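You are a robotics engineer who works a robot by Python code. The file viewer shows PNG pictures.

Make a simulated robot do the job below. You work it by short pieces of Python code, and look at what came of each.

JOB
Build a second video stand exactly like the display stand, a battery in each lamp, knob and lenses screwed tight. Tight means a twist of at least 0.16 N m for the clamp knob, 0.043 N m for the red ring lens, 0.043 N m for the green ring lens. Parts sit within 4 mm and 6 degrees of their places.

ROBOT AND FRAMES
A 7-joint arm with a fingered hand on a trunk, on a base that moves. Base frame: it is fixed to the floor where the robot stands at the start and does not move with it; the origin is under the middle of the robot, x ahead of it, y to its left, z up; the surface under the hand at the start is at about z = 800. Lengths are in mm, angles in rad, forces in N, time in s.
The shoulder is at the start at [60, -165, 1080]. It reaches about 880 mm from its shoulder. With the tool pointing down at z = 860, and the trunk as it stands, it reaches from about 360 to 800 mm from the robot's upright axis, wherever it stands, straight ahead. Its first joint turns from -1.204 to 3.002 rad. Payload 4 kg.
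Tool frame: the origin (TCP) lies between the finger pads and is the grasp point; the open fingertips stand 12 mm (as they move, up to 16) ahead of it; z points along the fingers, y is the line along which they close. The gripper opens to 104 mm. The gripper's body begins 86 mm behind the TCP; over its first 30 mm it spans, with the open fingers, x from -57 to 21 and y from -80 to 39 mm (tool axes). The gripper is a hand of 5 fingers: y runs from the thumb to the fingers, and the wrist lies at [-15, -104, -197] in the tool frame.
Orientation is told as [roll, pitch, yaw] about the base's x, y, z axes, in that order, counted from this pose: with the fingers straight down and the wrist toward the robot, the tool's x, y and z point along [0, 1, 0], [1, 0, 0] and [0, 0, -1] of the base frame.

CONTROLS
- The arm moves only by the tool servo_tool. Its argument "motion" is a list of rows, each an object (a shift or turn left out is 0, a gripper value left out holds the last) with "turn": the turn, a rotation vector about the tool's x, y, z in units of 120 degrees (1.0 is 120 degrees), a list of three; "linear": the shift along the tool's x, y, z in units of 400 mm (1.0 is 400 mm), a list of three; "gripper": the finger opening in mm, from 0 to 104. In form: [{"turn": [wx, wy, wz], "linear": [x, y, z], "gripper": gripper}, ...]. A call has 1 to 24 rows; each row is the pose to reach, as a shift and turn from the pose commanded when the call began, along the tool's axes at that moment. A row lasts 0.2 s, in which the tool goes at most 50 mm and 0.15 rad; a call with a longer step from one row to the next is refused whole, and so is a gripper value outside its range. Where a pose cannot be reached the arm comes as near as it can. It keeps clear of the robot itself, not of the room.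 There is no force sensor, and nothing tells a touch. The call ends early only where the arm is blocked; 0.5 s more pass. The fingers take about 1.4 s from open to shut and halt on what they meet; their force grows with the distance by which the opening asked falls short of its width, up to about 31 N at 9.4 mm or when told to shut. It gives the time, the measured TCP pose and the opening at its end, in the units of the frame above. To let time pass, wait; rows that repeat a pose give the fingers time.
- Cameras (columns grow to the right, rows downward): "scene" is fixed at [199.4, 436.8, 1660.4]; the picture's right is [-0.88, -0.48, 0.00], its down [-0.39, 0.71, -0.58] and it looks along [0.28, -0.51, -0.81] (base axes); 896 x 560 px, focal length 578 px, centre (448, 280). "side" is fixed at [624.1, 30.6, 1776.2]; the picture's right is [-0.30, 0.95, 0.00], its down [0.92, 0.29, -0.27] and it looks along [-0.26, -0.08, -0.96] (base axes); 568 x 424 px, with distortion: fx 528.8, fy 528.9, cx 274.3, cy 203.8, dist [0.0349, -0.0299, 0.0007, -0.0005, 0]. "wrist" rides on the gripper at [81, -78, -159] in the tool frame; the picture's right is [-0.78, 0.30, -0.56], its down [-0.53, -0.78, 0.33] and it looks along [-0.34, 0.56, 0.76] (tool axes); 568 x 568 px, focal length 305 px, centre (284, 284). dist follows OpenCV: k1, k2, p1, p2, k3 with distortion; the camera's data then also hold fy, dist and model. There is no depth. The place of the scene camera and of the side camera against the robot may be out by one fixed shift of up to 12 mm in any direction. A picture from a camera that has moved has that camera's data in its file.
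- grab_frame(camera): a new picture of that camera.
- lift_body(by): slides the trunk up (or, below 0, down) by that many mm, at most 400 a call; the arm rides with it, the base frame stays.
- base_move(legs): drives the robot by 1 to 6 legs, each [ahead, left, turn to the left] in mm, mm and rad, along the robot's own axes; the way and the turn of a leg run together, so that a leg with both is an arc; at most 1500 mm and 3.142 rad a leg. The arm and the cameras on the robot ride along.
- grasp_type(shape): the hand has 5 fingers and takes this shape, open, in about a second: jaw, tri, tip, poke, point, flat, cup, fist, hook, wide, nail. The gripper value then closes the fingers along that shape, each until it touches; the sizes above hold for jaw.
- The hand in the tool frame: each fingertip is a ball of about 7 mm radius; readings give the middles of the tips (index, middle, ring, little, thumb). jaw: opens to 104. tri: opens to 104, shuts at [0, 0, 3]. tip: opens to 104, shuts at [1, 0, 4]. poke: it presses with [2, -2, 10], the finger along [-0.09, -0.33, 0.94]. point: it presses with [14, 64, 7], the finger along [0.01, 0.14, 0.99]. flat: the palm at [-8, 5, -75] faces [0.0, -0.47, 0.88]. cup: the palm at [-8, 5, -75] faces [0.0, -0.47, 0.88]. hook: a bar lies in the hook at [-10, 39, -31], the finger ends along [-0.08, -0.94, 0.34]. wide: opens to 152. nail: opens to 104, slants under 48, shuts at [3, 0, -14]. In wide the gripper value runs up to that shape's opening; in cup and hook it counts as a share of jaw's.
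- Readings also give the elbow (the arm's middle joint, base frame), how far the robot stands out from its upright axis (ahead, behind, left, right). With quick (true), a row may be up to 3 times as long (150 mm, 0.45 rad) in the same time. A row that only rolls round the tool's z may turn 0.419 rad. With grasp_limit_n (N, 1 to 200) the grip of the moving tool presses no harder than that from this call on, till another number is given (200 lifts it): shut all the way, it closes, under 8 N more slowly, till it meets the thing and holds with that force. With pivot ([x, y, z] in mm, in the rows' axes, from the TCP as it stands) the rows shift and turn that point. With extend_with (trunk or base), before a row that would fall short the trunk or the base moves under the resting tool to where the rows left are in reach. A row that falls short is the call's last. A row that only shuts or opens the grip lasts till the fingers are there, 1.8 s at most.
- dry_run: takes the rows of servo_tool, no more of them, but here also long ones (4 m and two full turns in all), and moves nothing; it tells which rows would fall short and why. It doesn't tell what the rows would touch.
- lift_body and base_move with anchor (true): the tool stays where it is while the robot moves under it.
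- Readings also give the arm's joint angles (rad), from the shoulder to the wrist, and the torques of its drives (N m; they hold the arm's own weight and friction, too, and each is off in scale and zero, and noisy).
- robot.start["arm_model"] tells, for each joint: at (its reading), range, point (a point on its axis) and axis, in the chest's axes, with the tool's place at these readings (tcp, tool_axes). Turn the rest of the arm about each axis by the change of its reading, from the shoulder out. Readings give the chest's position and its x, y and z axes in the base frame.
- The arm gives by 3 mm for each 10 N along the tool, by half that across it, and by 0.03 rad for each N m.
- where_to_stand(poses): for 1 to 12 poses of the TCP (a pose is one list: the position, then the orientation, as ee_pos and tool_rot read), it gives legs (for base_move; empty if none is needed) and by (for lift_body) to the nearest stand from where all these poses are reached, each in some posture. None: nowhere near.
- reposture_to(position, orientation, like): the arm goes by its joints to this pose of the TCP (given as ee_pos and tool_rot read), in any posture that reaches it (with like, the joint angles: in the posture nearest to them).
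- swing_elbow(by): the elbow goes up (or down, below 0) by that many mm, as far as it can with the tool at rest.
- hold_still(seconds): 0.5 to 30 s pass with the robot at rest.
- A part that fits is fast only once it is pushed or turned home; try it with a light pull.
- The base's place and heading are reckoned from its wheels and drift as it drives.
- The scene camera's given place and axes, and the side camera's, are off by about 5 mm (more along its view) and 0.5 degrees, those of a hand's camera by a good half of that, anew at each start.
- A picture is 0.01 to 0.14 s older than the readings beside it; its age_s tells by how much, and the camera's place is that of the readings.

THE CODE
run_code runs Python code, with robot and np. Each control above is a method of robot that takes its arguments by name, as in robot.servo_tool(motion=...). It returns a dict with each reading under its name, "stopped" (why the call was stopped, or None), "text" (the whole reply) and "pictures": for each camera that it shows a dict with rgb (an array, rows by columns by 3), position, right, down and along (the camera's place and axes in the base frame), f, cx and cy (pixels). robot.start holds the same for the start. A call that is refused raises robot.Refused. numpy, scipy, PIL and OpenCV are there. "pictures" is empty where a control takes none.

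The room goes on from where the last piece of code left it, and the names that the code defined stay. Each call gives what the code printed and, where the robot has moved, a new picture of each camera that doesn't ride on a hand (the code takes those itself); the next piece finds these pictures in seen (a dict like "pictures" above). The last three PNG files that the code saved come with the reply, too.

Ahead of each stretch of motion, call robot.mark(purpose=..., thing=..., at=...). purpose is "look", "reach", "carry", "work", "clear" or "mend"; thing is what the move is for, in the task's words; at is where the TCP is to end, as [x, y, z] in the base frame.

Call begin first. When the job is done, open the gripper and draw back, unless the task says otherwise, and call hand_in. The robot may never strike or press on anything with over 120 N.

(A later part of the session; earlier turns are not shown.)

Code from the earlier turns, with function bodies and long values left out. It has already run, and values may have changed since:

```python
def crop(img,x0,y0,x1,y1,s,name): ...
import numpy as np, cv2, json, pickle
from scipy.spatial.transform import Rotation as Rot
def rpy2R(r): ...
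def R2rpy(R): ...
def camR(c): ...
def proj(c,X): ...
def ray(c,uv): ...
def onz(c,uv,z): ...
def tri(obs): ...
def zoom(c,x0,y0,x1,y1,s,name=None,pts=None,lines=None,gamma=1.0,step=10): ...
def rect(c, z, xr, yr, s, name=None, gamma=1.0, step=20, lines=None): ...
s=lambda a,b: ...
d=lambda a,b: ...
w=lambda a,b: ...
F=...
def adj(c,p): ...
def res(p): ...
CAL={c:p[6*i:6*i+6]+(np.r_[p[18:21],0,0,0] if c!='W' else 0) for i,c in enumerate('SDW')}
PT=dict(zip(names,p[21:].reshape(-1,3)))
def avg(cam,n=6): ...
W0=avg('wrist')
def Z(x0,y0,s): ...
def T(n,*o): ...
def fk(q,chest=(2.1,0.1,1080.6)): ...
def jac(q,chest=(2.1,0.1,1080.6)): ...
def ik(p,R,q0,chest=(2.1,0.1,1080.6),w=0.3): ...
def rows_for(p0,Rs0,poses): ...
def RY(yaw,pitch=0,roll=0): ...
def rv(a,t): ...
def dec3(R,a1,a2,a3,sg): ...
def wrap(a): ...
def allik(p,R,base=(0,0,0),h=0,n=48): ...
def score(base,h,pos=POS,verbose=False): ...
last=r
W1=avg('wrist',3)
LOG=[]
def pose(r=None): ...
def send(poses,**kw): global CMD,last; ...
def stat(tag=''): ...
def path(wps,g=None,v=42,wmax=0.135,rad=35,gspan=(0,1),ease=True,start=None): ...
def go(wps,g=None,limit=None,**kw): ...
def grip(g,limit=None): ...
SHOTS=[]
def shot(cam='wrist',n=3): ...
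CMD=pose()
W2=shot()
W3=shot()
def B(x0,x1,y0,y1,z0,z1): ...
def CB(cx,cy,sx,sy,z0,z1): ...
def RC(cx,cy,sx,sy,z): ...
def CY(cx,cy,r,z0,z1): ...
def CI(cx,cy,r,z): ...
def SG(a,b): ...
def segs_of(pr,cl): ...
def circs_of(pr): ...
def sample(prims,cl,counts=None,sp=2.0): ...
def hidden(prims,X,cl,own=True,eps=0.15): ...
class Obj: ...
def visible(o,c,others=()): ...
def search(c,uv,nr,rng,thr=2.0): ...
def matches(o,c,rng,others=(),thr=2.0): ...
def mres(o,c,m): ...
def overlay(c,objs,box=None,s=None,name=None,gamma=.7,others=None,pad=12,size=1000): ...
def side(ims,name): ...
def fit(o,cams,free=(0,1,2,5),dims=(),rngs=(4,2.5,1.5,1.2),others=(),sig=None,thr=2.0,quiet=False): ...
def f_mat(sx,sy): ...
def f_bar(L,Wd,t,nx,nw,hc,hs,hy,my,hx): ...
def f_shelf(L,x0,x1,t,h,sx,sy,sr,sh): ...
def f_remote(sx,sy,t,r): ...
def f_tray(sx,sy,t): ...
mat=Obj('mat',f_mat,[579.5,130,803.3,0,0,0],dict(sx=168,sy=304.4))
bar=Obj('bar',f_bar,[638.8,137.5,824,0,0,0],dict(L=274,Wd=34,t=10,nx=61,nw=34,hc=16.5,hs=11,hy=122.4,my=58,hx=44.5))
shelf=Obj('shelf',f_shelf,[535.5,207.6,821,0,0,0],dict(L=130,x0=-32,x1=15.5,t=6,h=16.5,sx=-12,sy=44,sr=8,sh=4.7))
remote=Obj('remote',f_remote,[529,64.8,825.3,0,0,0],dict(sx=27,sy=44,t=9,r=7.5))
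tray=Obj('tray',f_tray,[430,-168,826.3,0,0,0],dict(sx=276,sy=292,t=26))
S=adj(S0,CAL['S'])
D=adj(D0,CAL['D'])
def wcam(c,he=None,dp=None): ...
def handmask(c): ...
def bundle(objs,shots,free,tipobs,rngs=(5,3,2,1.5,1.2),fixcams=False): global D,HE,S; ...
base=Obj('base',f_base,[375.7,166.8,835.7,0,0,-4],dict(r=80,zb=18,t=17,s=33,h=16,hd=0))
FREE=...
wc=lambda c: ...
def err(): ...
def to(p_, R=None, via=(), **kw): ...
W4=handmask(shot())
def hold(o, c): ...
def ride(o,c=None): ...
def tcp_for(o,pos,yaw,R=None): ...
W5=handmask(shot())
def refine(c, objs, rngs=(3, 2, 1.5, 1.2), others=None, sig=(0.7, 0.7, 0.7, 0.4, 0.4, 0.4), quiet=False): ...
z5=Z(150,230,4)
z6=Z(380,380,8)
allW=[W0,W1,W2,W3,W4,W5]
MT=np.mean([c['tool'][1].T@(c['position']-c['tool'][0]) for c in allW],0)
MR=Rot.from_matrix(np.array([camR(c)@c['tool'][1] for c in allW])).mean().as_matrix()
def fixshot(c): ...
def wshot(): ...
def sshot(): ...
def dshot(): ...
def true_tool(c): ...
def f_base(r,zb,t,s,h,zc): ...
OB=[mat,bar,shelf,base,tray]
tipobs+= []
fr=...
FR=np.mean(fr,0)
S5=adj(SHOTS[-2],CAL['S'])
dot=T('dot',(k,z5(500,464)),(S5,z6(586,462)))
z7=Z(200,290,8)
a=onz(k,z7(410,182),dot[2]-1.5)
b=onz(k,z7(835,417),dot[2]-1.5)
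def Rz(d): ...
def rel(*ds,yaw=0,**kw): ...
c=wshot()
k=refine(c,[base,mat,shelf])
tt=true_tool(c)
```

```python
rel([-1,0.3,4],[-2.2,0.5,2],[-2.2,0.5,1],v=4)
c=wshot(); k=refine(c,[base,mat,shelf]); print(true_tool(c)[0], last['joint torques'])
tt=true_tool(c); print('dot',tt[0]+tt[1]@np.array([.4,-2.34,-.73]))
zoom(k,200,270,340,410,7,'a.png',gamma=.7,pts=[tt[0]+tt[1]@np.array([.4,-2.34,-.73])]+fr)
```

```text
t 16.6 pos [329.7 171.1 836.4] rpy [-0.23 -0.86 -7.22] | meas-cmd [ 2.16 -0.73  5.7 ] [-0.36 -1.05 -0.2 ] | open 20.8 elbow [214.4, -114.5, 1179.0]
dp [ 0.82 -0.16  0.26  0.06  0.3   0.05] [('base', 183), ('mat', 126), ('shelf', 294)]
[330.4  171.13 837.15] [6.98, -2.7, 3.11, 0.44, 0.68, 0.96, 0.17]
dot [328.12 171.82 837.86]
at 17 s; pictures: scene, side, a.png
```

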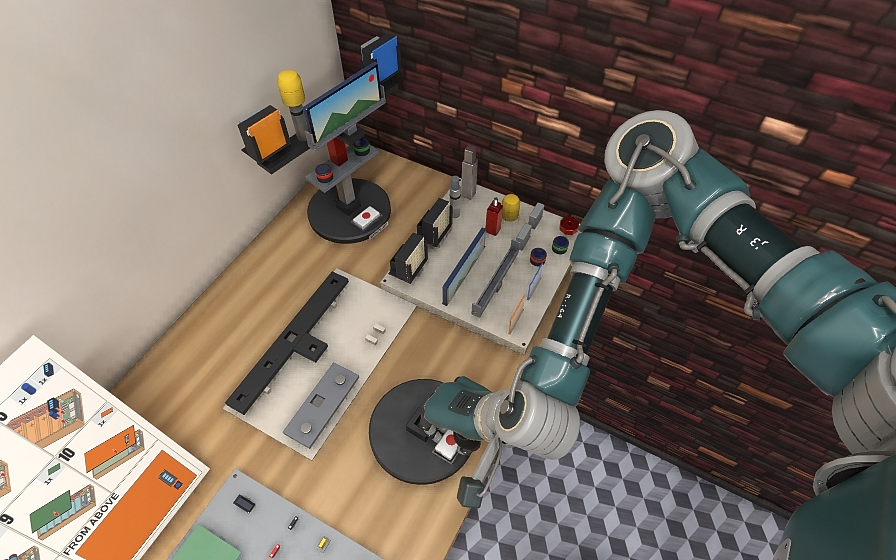

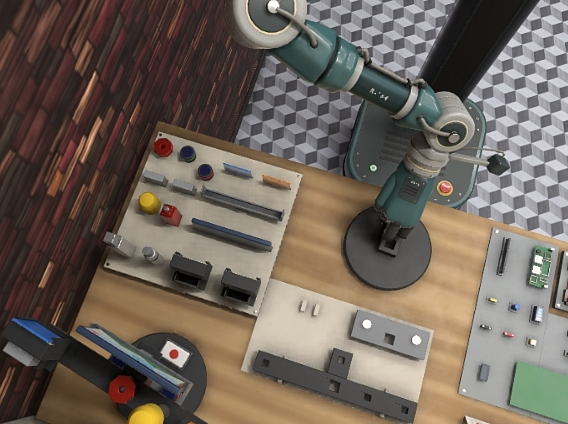

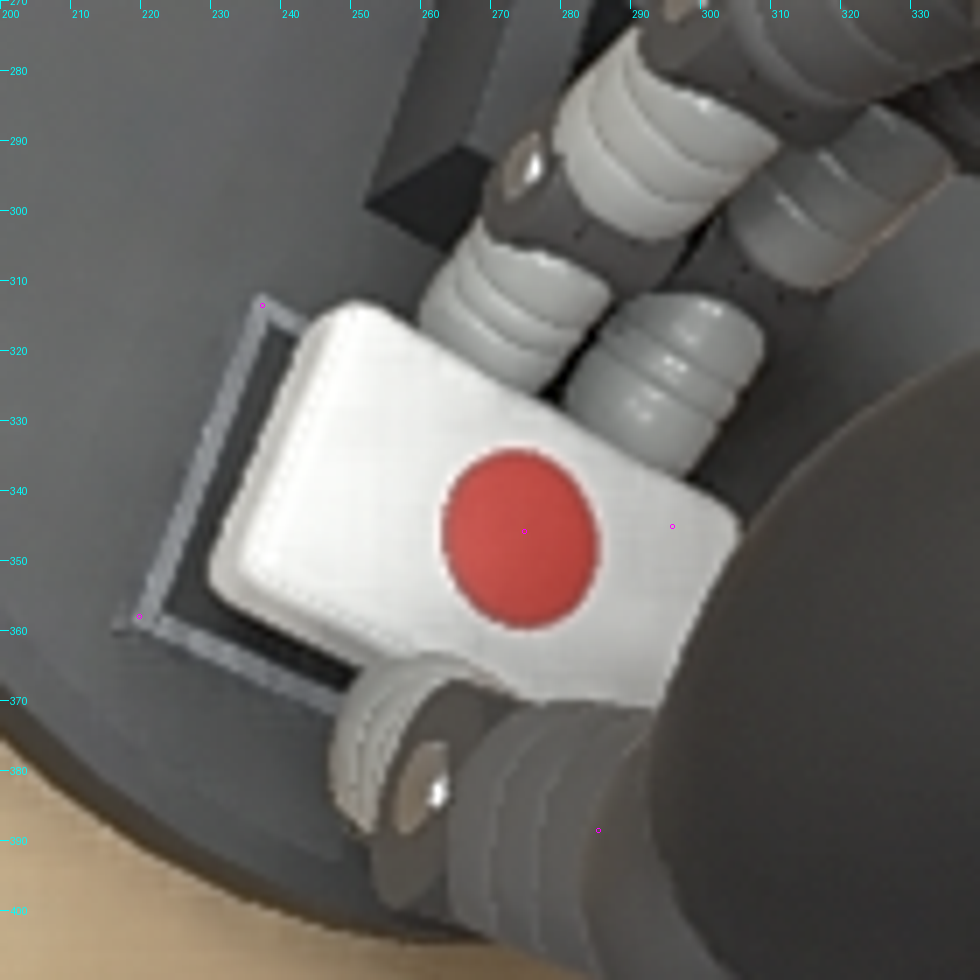

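```python
robot.mark(purpose='clear',thing='remote',at=[330,171,860])
p1=CMD[0]+[1.6,0.1,4.0]
send([(p1,CMD[1],None),(p1,CMD[1],34)]); stat()
c=wshot(); k=refine(c,[base,mat,shelf]); print(true_tool(c)[0], last['joint torques'])
zoom(k,200,270,340,410,7,'a.png',gamma=.7,pts=[[327.6,172.1,827.5]]+fr)
```

```text
t 18.3 pos [326.4 170.7 836.3] rpy [-0.29  0.   -7.05] | meas-cmd [-2.74 -1.23  1.6 ] [-0.31 -0.19 -0.02] | open 33.1 elbow [214.9, -113.0, 1173.3]
dp [ 0.22  1.12  0.59  0.08  0.14 -0.04] [('base', 167), ('mat', 130), ('shelf', 295)]
[327.03 171.98 836.99] [12.53, -1.22, 6.45, -1.69, -1.31, -0.34, 0.24]
at 18 s; pictures: scene, side, a.png
```

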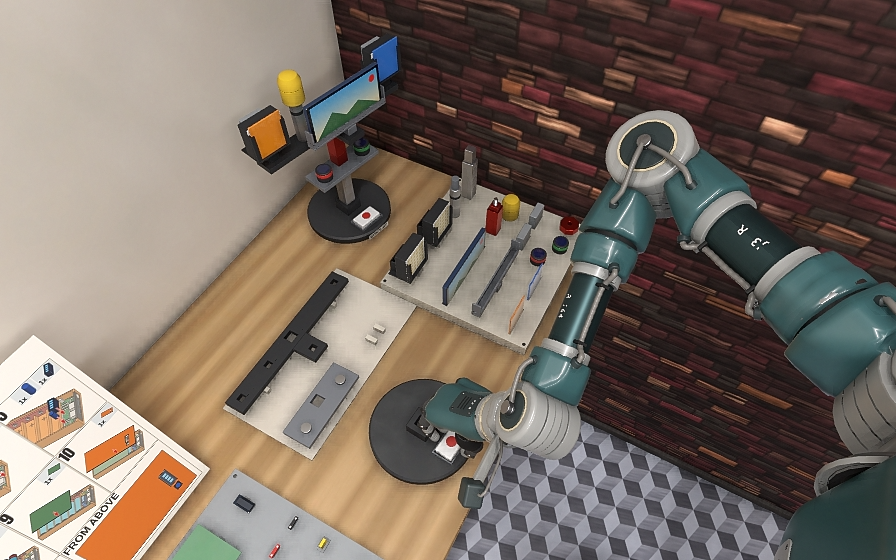

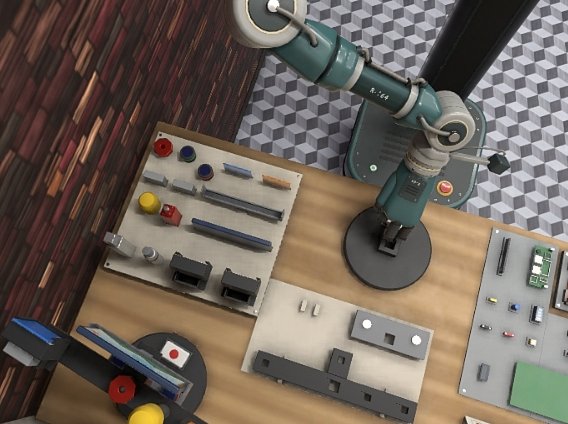

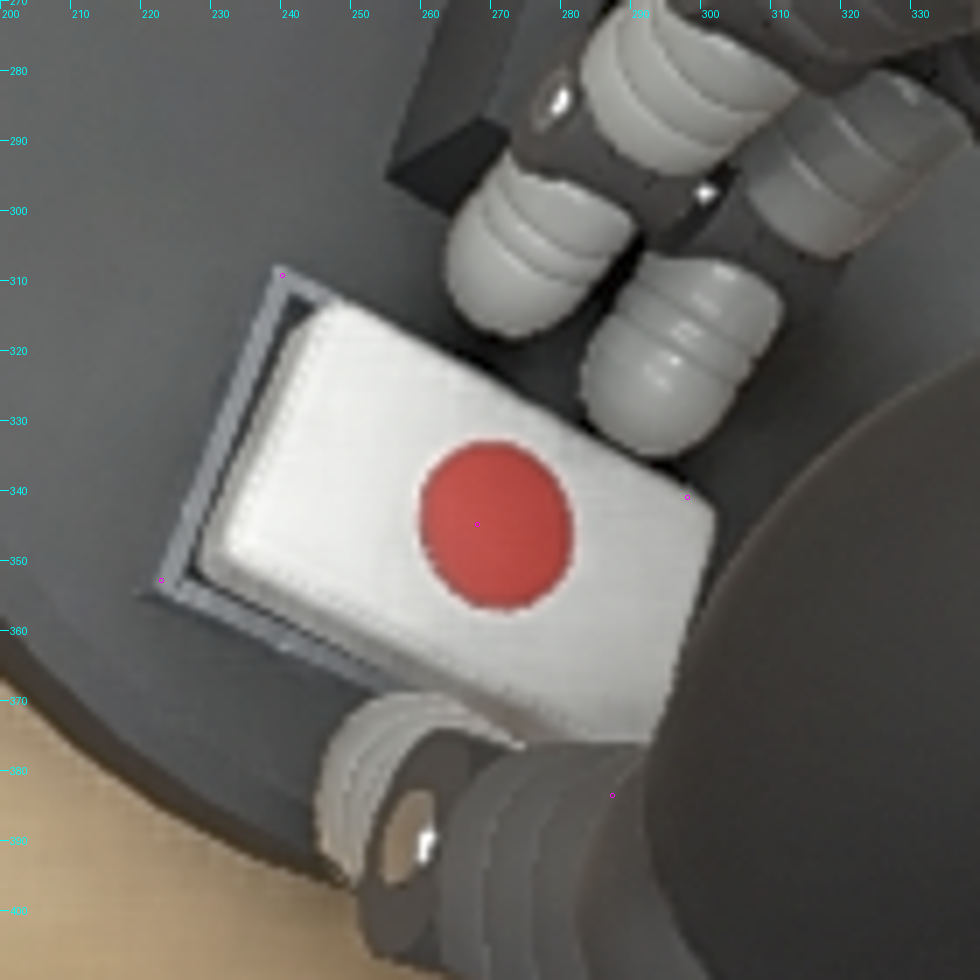

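```python
def f_pole(w,L,tw,tl,pw,pl): return [CB(0,0,w,w,0,L),CB(0,0,tw,tw,L,L+tl)]+([CB(0,0,pw,pw,-pl,0)] if pl>0 else [])
pole=Obj('pole',f_pole,[529.7,-278.8,826,0,0,0],dict(w=21,L=89.5,tw=15.5,tl=27,pw=16,pl=0))
fit(pole,[S,D],free=(0,1,2,5),dims=('w','L','tw','tl'),rngs=(2.5,2,1.5))
side([overlay(S,[pole],size=800),overlay(D,[pole],size=600)],'a.png')
RP=RY(0,0,-15)
pp=pole.w([0,0,0]); pg=np.array([pp[0]+1.2,pp[1]+1.0,908])
poses=path([(CMD[0]+[-2,0,45],CMD[1]),([420,-40,1000],RY(0,0,-8)),(pg+[0,12,75],RP),(pg+[0,0,52],RP)],g=48,gspan=(.12,1))
print(len(poses), robot.dry_run(motion=rows_for(*CMD,poses))['text'])
```

```text
pole [ 530.   -277.27  824.1     0.      0.     -0.39] {'w': 21.03, 'L': 91.21, 'tw': 14.98, 'tl': 27.84, 'pw': 16.0, 'pl': 0.0} sd [0.11 0.29 0.75 0.76 0.2  0.87 0.36 0.89] [('sc', 155, 0.19), ('si', 161, 0.17)]
15 every row is in reach
fingertips at the last pose, as now bent (base frame): [[555.0, -269.0, 956.0], [551.0, -286.0, 961.0], [524.0, -286.0, 1022.0], [523.0, -295.0, 1032.0], [506.0, -278.0, 959.0]]
at 18 s; pictures: scene, side, a.png
```

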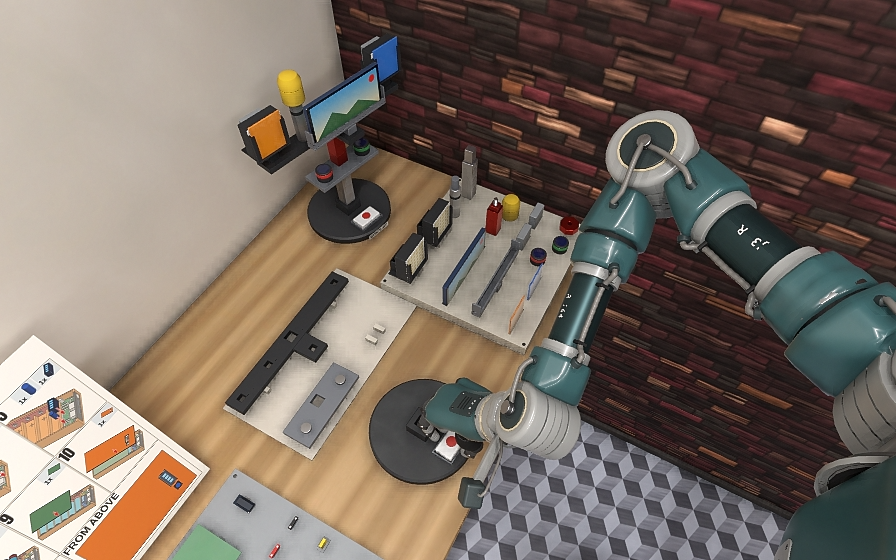

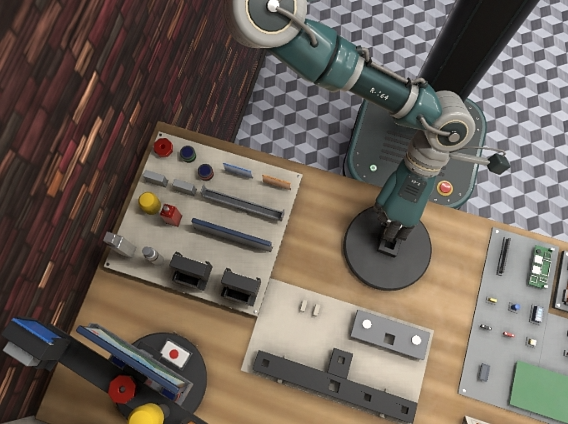

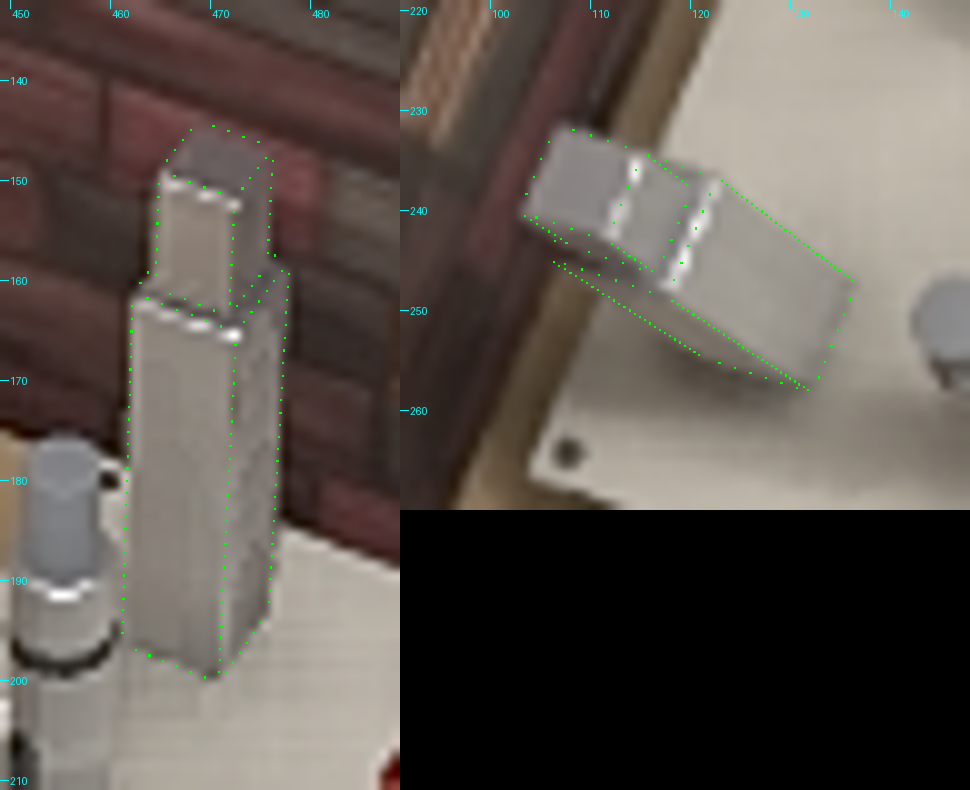

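```python
robot.mark(purpose='reach',thing='lower (grey) pole',at=[float(v) for v in pg])
send(poses); stat()
W6=wshot(); Sx=sshot(); Dx=dshot()
overlay(wc(W6),[pole,tray],(0,0,568,568),2,'a.png')
side([zoom(Sx,400,400,480,480,6,gamma=.8),zoom(Dx,365,190,425,250,8,gamma=.8)],'b.png')
```

```text
t 21.9 pos [ 529.6 -278.   959.3] rpy [-14.95   0.11   0.34] | meas-cmd [-1.6  -1.73 -0.7 ] [0.05 0.11 0.34] | open 47.9 elbow [115.7, -200.6, 1237.0]
at 22 s; pictures: scene, side, a.png, b.png
```

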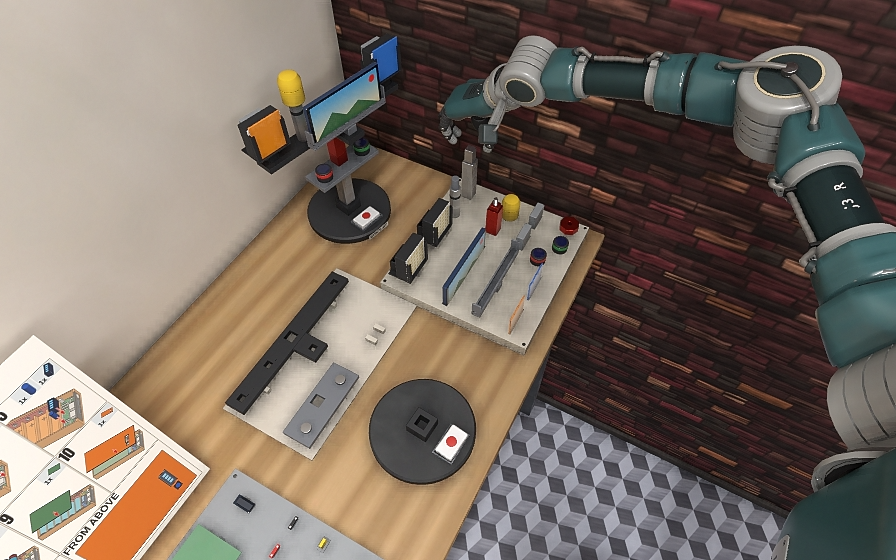

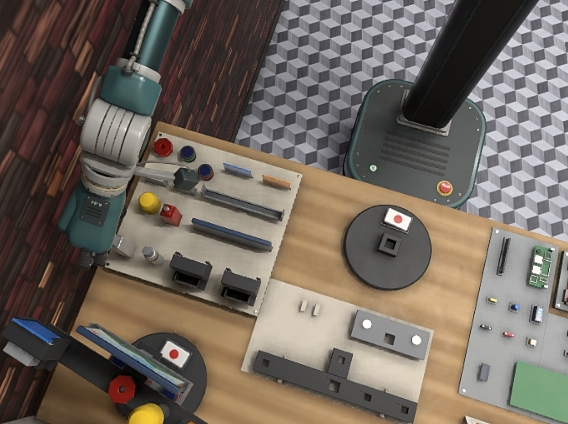

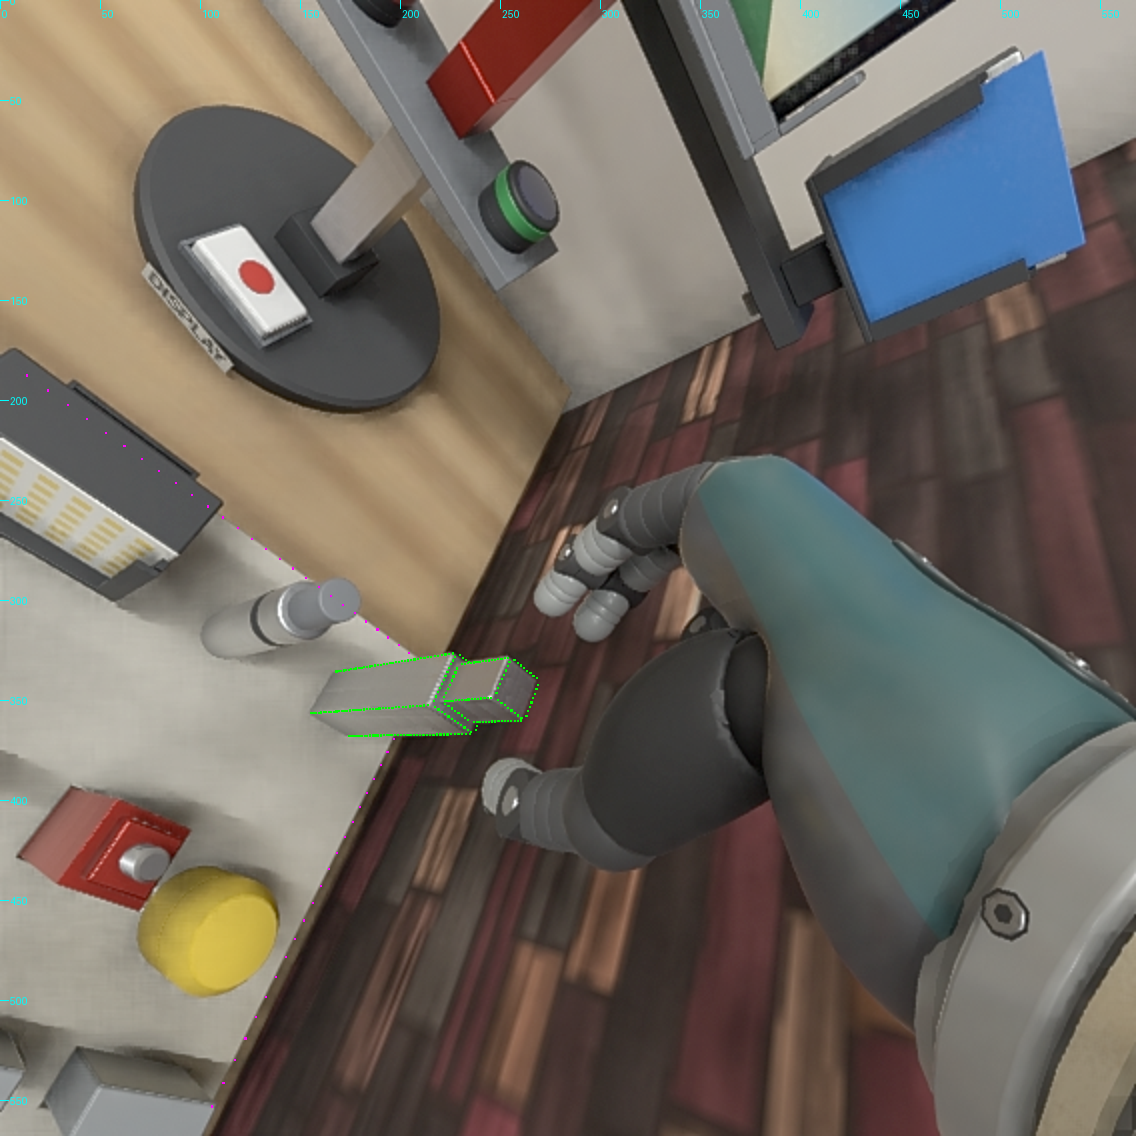

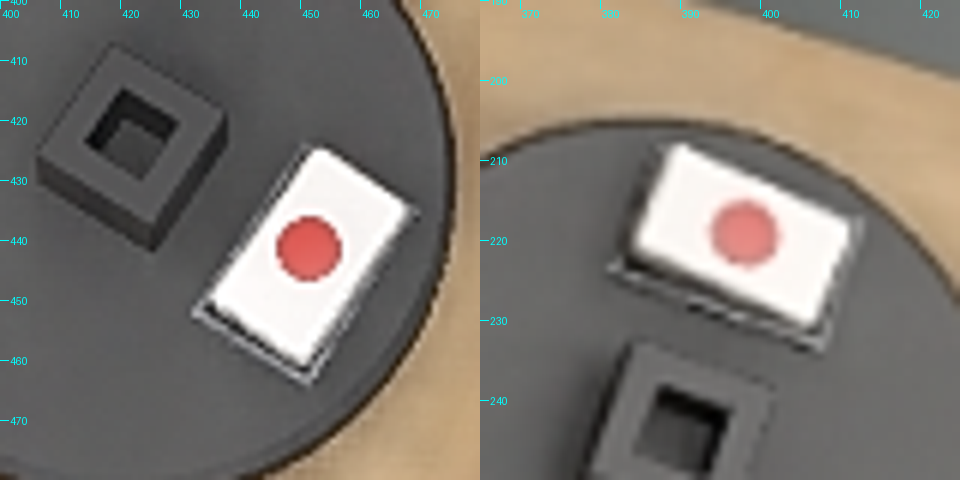

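```python
T('dot now',(Sx,Z(400,400,6)(309,248)),(Dx,Z(365,190,8)(745-480,233))); print(FR)
T('ddot',(S,np.array(F['ddot']['S'])),(D,np.array(F['ddot']['D'])),(wc(W6),np.array([256,276])/2))
def f_red(w,L,tw,tl,r,sl,dl): return [CB(0,0,w,w,-dl,L),CB(0,0,tw,tw,L,L+tl),CY(0,0,r,L+tl,L+tl+sl)]
def f_mic(r,L,r2,l2,pw,pl): return [CY(0,0,r,0,L),CY(0,0,r2,L,L+l2)]+([CB(0,0,pw,pw,-pl,0)] if pl>0 else [])
def f_foam(r,L,r2,H,dl): return [CY(0,0,r,-dl,L),CI(0,0,r2,H)]
red=Obj('red',f_red,[450,-220.5,824,0,0,0],dict(w=22,L=62,tw=15.5,tl=8,r=4,sl=15,dl=0))
mic=Obj('mic',f_mic,[530,-220,824,0,0,0],dict(r=10,L=72,r2=7,l2=23,pw=10,pl=0))
foam=Obj('foam',f_foam,[438,-269,824,0,0,0],dict(r=17,L=32,r2=13,H=43,dl=0))
overlay(wc(W6),[red,mic,foam,pole],(0,270,290,520),4,'a.png')
zoom(wc(W6),60,40,290,215,5,'b.png',gamma=.7)
zoom(wc(W6),350,10,550,190,6,'c.png',gamma=.6)
```

```text
dot now [327.12 171.79 831.19] 0.0
[327.57 172.12 821.94]
ddot [ 673.03 -135.06  828.8 ] 0.7
at 22 s; pictures: a.png, b.png, c.png
```

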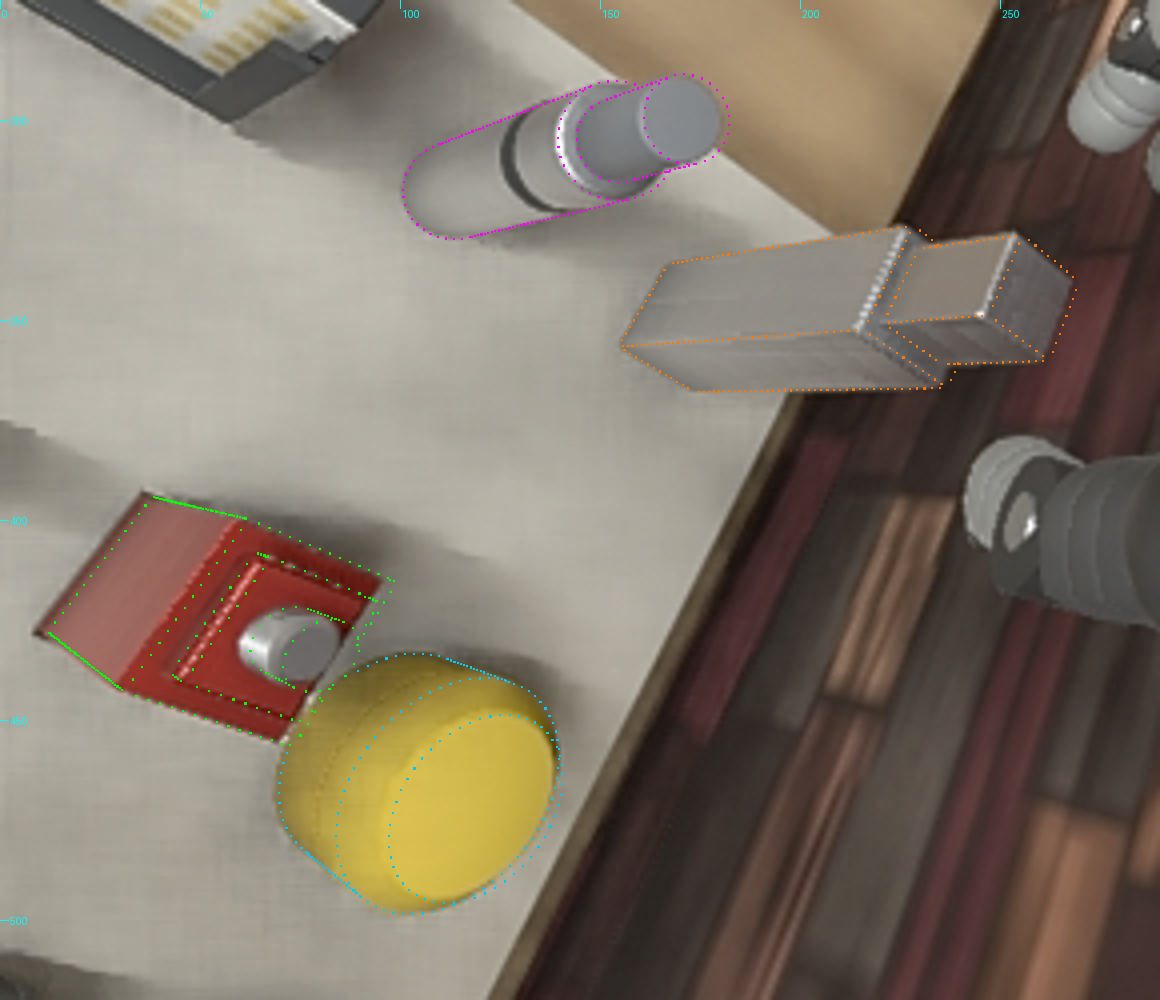

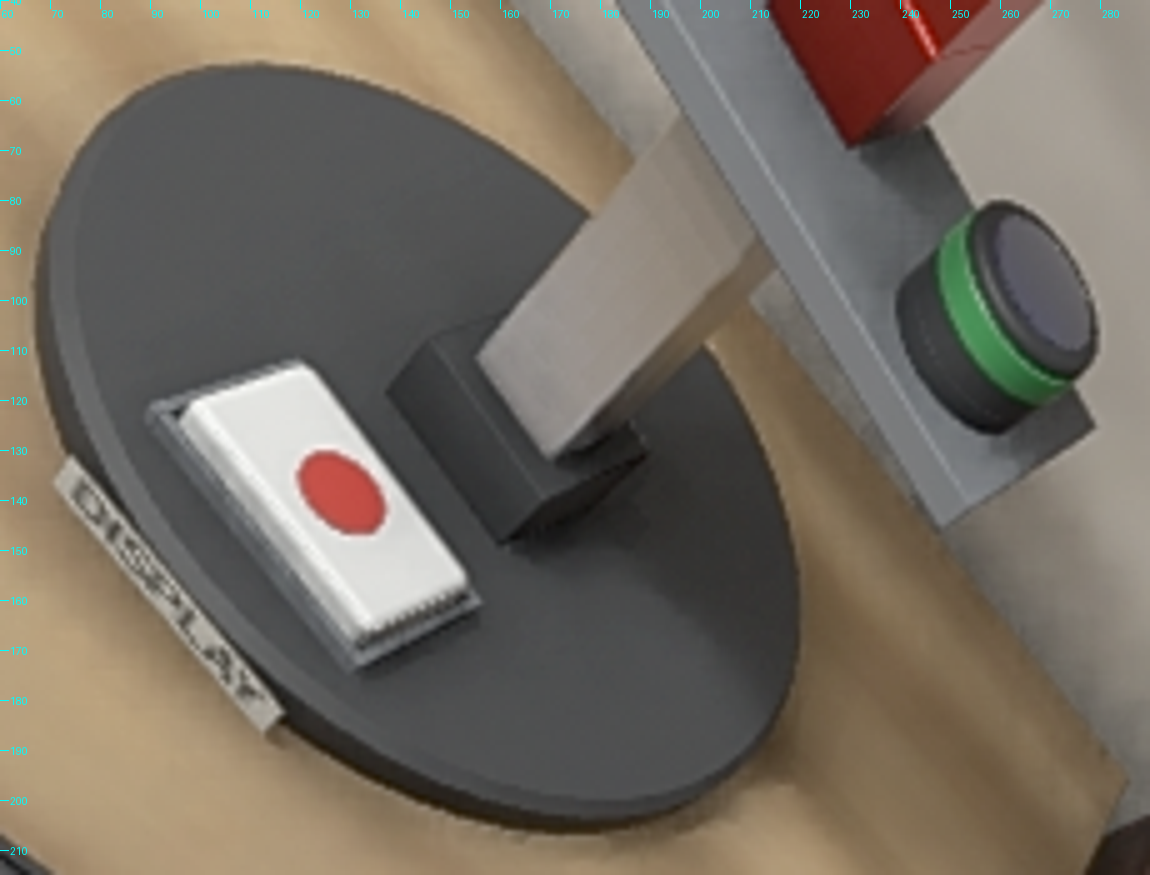

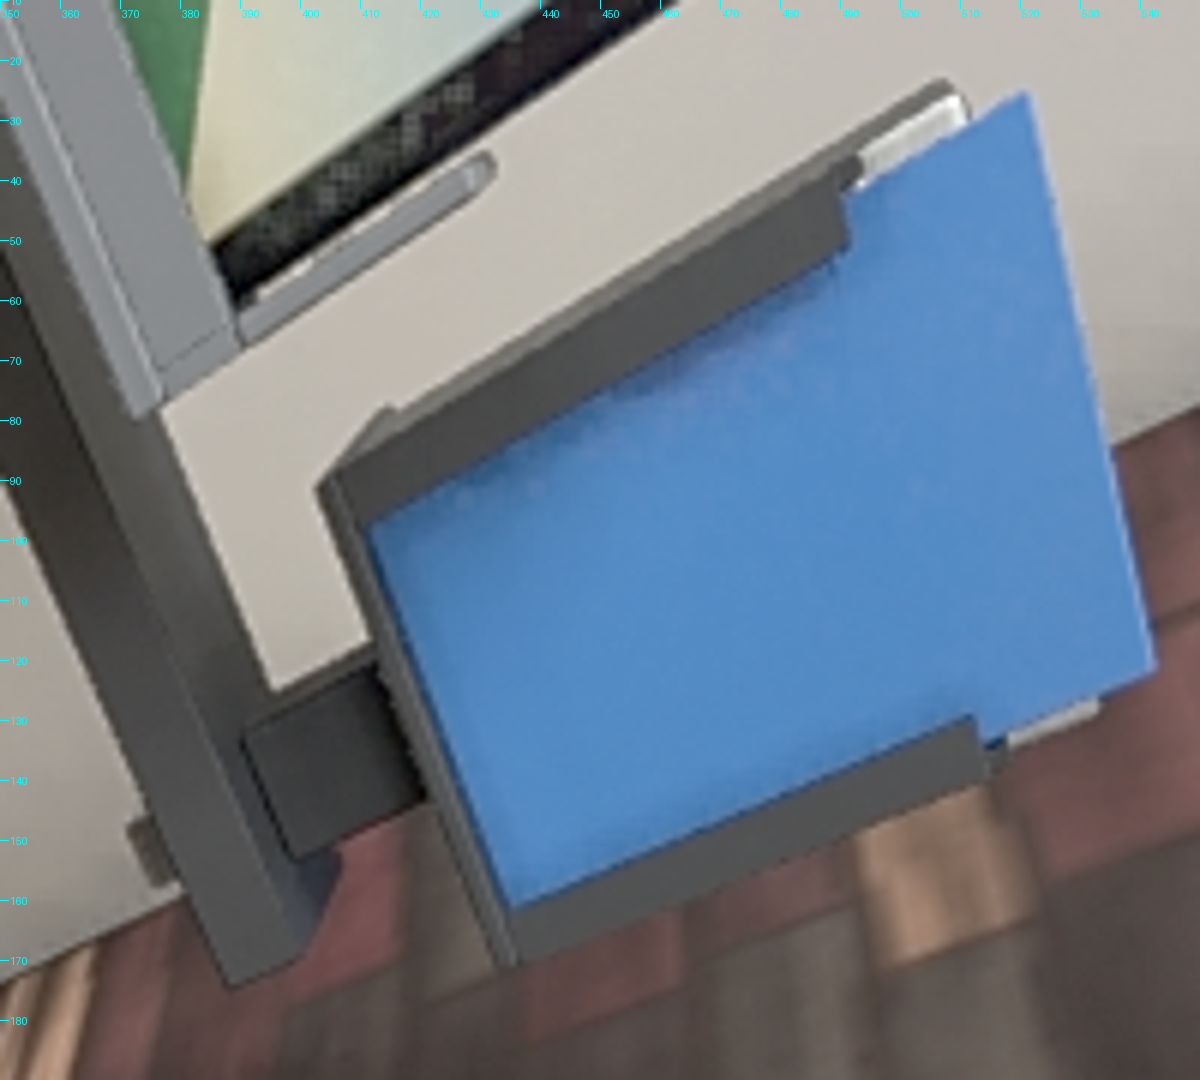

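```python
W6['sig']=[.45,.45,.45,.3,.3,.3]
red.dims.update(L=60,tl=8,sl=15,w=22.5)
OB=[mat,bar,shelf,base,tray,pole,red,mic,foam]
FREE.update(pole=[0,1,5,'w','L','tw','tl'],red=[0,1,5,'w','L','tw','tl','r','sl'],mic=[0,1,'r','L','r2','l2'],foam=[0,1,'r','L','r2','H'])
for c in (W0,W2,W3,W4,W5): c['see']=['mat','bar','shelf','base','tray']
W6['see']=['tray','pole','red','mic','foam']
bundle(OB,[W0,W2,W3,W4,W5,W6],FREE,tipobs,rngs=(3,2,1.5,1.2))
overlay(wc(W6),[red,mic,foam,pole],(0,270,290,520),4,'a.png')
print(true_tool(W6)[0],CMD[0])
```

```text
shot None [ 1.3   0.82 -0.17  0.02  0.03  0.11]
shot 0 [-0.44 -0.12 -0.13 -0.01  0.06 -0.04]
shot 1 [-0.21 -0.42 -0.24 -0.02  0.02  0.01]
shot 2 [ 0.28  0.6   0.07 -0.   -0.01  0.  ]
shot 3 [ 0.48  0.43  0.5   0.03 -0.1   0.03]
shot 9 [ 0.01 -0.2  -0.1  -0.01 -0.01  0.01]
HE [-1.03  2.17 -1.42 -0.25  0.26 -0.06] S [ -4.87  -5.98 -18.59   0.17   0.19  -0.23] D [-3.84 -0.14 -6.08 -0.15 -0.1   0.03] med 0.1391018059644673
mat [579.7  132.5  804.74   0.     0.    -0.05] {'sx': 165.56, 'sy': 304.45}
bar [639.64 139.8  824.9    0.     0.     0.  ] {'L': 279.16, 'Wd': 33.6, 't': 9.69, 'nx': 59.62, 'nw': 33.81, 'hc': 16.28, 'hs': 10.44, 'hy': 121.83, 'my': 57.92, 'hx': 43.88}
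shelf [536.89 209.83 822.83   0.     0.    -0.01] {'L': 129.71, 'x0': -32.2, 'x1': 16.11, 't': 6.0, 'h': 16.66, 'sx': -12.01, 'sy': 44.01, 'sr': 7.78, 'sh': 4.31}
base [377.67 168.84 836.57   0.     0.    -4.07] {'r': 79.76, 'zb': 22.76, 't': 10.26, 's': 33.39, 'h': 16.97, 'zc': 19.99}
tray [ 432.39 -165.05  823.88    0.      0.     -0.07] {'sx': 274.92, 'sy': 289.7, 't': 22.33}
pole [ 529.98 -277.3   824.1     0.      0.      0.82] {'w': 21.25, 'L': 90.61, 'tw': 15.48, 'tl': 26.82, 'pw': 16.0, 'pl': 0.0}
red [ 449.92 -219.93  824.      0.      0.     -0.1 ] {'w': 21.77, 'L': 60.22, 'tw': 14.48, 'tl': 9.71, 'r': 3.99, 'sl': 16.11, 'dl': 0.0}
mic [ 529.88 -219.92  824.      0.      0.      0.  ] {'r': 9.83, 'L': 71.91, 'r2': 6.89, 'l2': 21.85, 'pw': 10.0, 'pl': 0.0}
foam [ 438.36 -268.19  824.      0.      0.      0.  ] {'r': 16.82, 'L': 34.46, 'r2': 13.08, 'H': 42.02, 'dl': 0.0}
[ 530.04 -277.73  958.49] [ 531.2  -276.27  960.  ]
at 22 s; pictures: a.png
```

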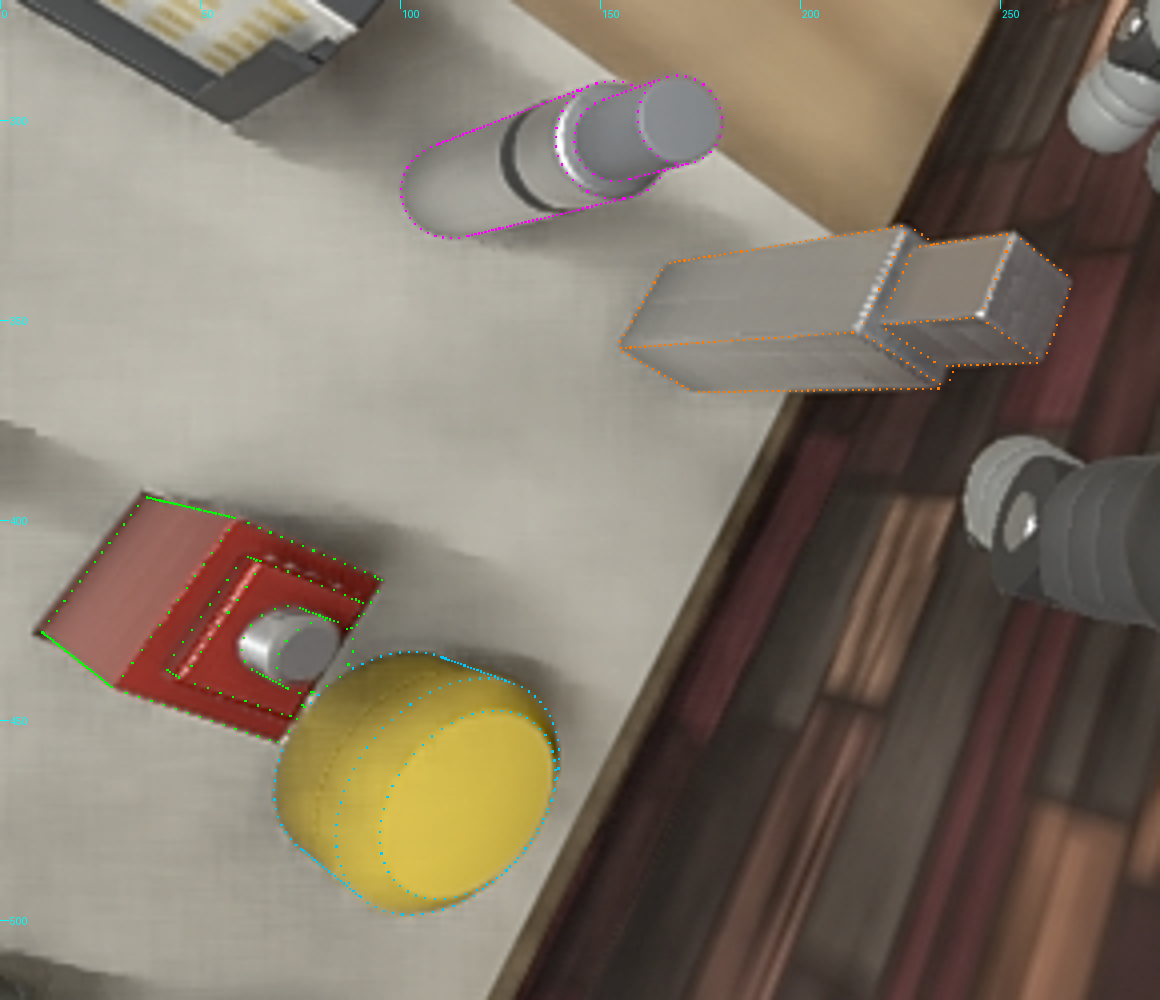

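```python
def aim(c,p_,R=None,via=(),**kw):
    # move so that the true TCP (as measured in shot c, taken at the present command) lands on p_
    tp,tR=true_tool(c); e=tp-c['cmd'][0]; eR=tR@c['cmd'][1].T; R=tR if R is None else R
    return go([(np.array(a,float)-e,eR.T@b) for a,b in list(via)+[(p_,R)]],**kw)
robot.mark(purpose='reach',thing='lower (grey) pole',at=[532,-276.4,905])
aim(W6,[532,-276.4,905],RP,g=38,v=22)
grip(0,limit=28)
W7=wshot(); k=refine(W7,[tray,mic,red,foam]); print(true_tool(W7)[0],last['joint torques'])
overlay(k,[pole],(150,260,400,440),4,'a.png')
```

```text
t 23.1 pos [ 533.1 -274.8  909.4] rpy [-15.24   0.    -0.29] | meas-cmd [-0.07  0.14  2.89] [-0.21  0.12 -0.  ] | open 37.7 elbow [130.7, -197.1, 1217.7]
grip t 25.1 pos [ 533.4 -275.1  909.1] rpy [-15.24   0.    -0.29] | meas-cmd [ 0.23 -0.16  2.59] [-0.21  0.12 -0.  ] | open 13.9 elbow [129.3, -194.5, 1217.1]
   tips [[8.6, 14.2, 2.6], [-6.0, 14.8, 3.9], [-25.6, -6.7, -61.9], [-36.1, -6.8, -67.6], [0.3, -16.6, 3.1]]
dp [-0.47  0.26 -0.75  0.    0.08  0.02] [('tray', 30), ('mic', 200), ('red', 245), ('foam', 159)]
[ 532.32 -275.14  908.09] [15.17, -2.82, 7.16, -2.65, -0.14, 0.68, 0.22]
at 25 s; pictures: scene, side, a.png
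```

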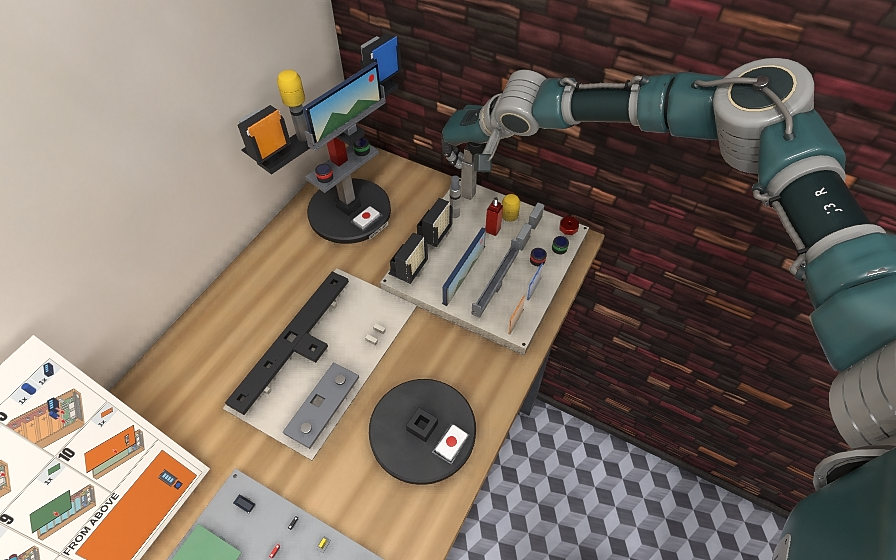

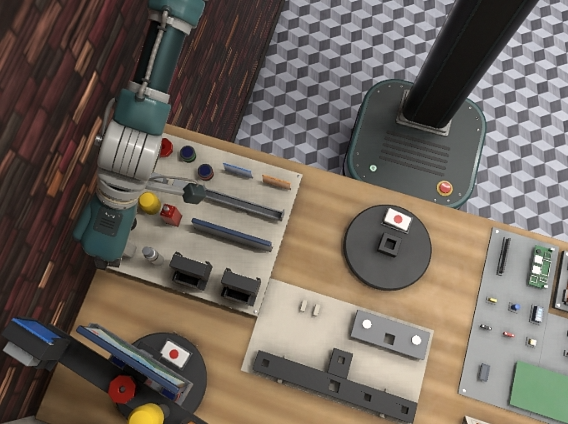

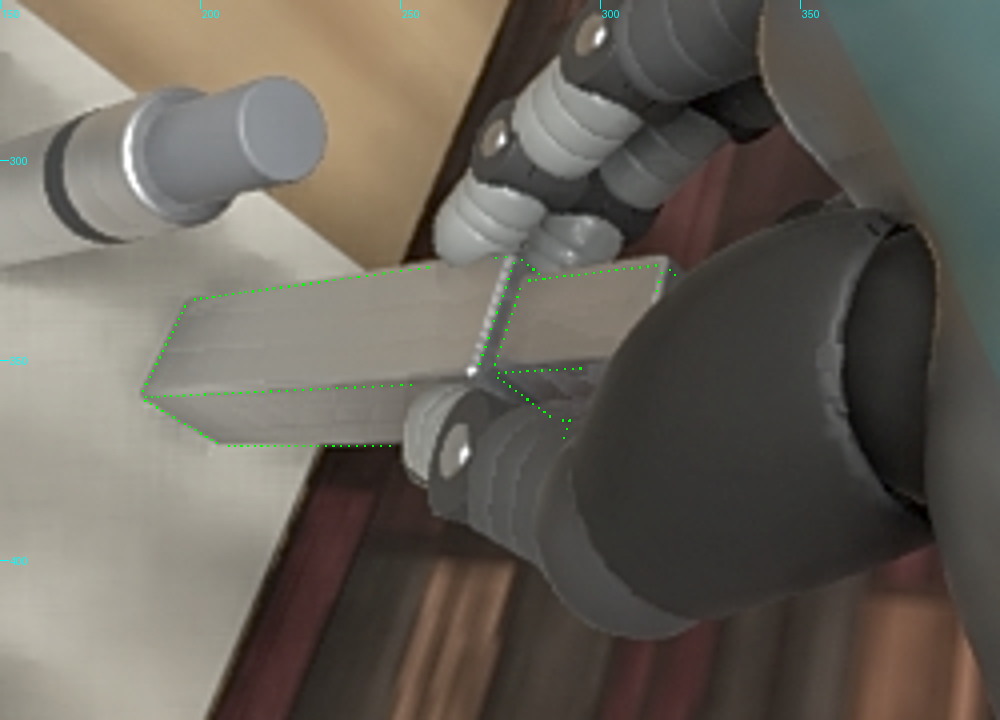

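```python
fit(pole,[k],free=(0,1,3,4,5),sig=[.5,.5,1,1,1.5],rngs=(3,2,1.5)); hold(pole,W7)
YAW=-4.07; SOCK=base.pose[:3].copy()
pt,Rt=tcp_for(pole,SOCK,YAW); print(pt,np.degrees(R2rpy(Rt)))
robot.mark(purpose='carry',thing='lower (grey) pole',at=[float(v) for v in pt])
p_=CMD[0].copy()
go([(p_+[0,0,135],CMD[1]),(pt+[10,-60,110],Rt),(pt+[0,0,70],Rt),(pt+[0,0,32],Rt)],rad=45)
W8=wshot(); k=refine(W8,[base,mat,shelf,bar]); Sx=sshot(); Dx=dshot()
pole.dims['pl']=18; ride(pole,W8); print(pole)
overlay(k,[pole,base],(130,250,360,450),5,'a.png'); side([overlay(Sx,[pole],size=800),overlay(Dx,[pole],size=500)],'b.png')
```

```text
pole [ 529.82 -276.81  824.1     0.14    0.73    0.9 ] {'w': 21.25, 'L': 90.61, 'tw': 15.48, 'tl': 26.82, 'pw': 16.0, 'pl': 0.0} sd [0.11 0.14 0.1  0.1  0.38] [('wr', 199, 0.18)]
in hand pole [20.55 -2.44 81.46] [15.45  0.36  1.29]
[379.26 170.57 920.58] [-15.43  -0.69  -5.21]
 t 29.7 pos [378.  170.7 953.7] rpy [-15.3   -0.69  -4.93] | meas-cmd [-1.26  0.13  1.12] [ 0.14 -0.01  0.29] | open 11.3 elbow [237.5, -67.9, 1286.7]
dp [-0.25  0.18 -0.18 -0.03  0.09  0.02] [('base', 321), ('mat', 68), ('shelf', 297), ('bar', 276)]
pole [376.56 169.   868.83   0.07   0.09  -3.79] {'w': 21.25, 'L': 90.61, 'tw': 15.48, 'tl': 26.82, 'pw': 16.0, 'pl': 18.0}
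at 30 s; pictures: scene, side, a.png, b.png
```

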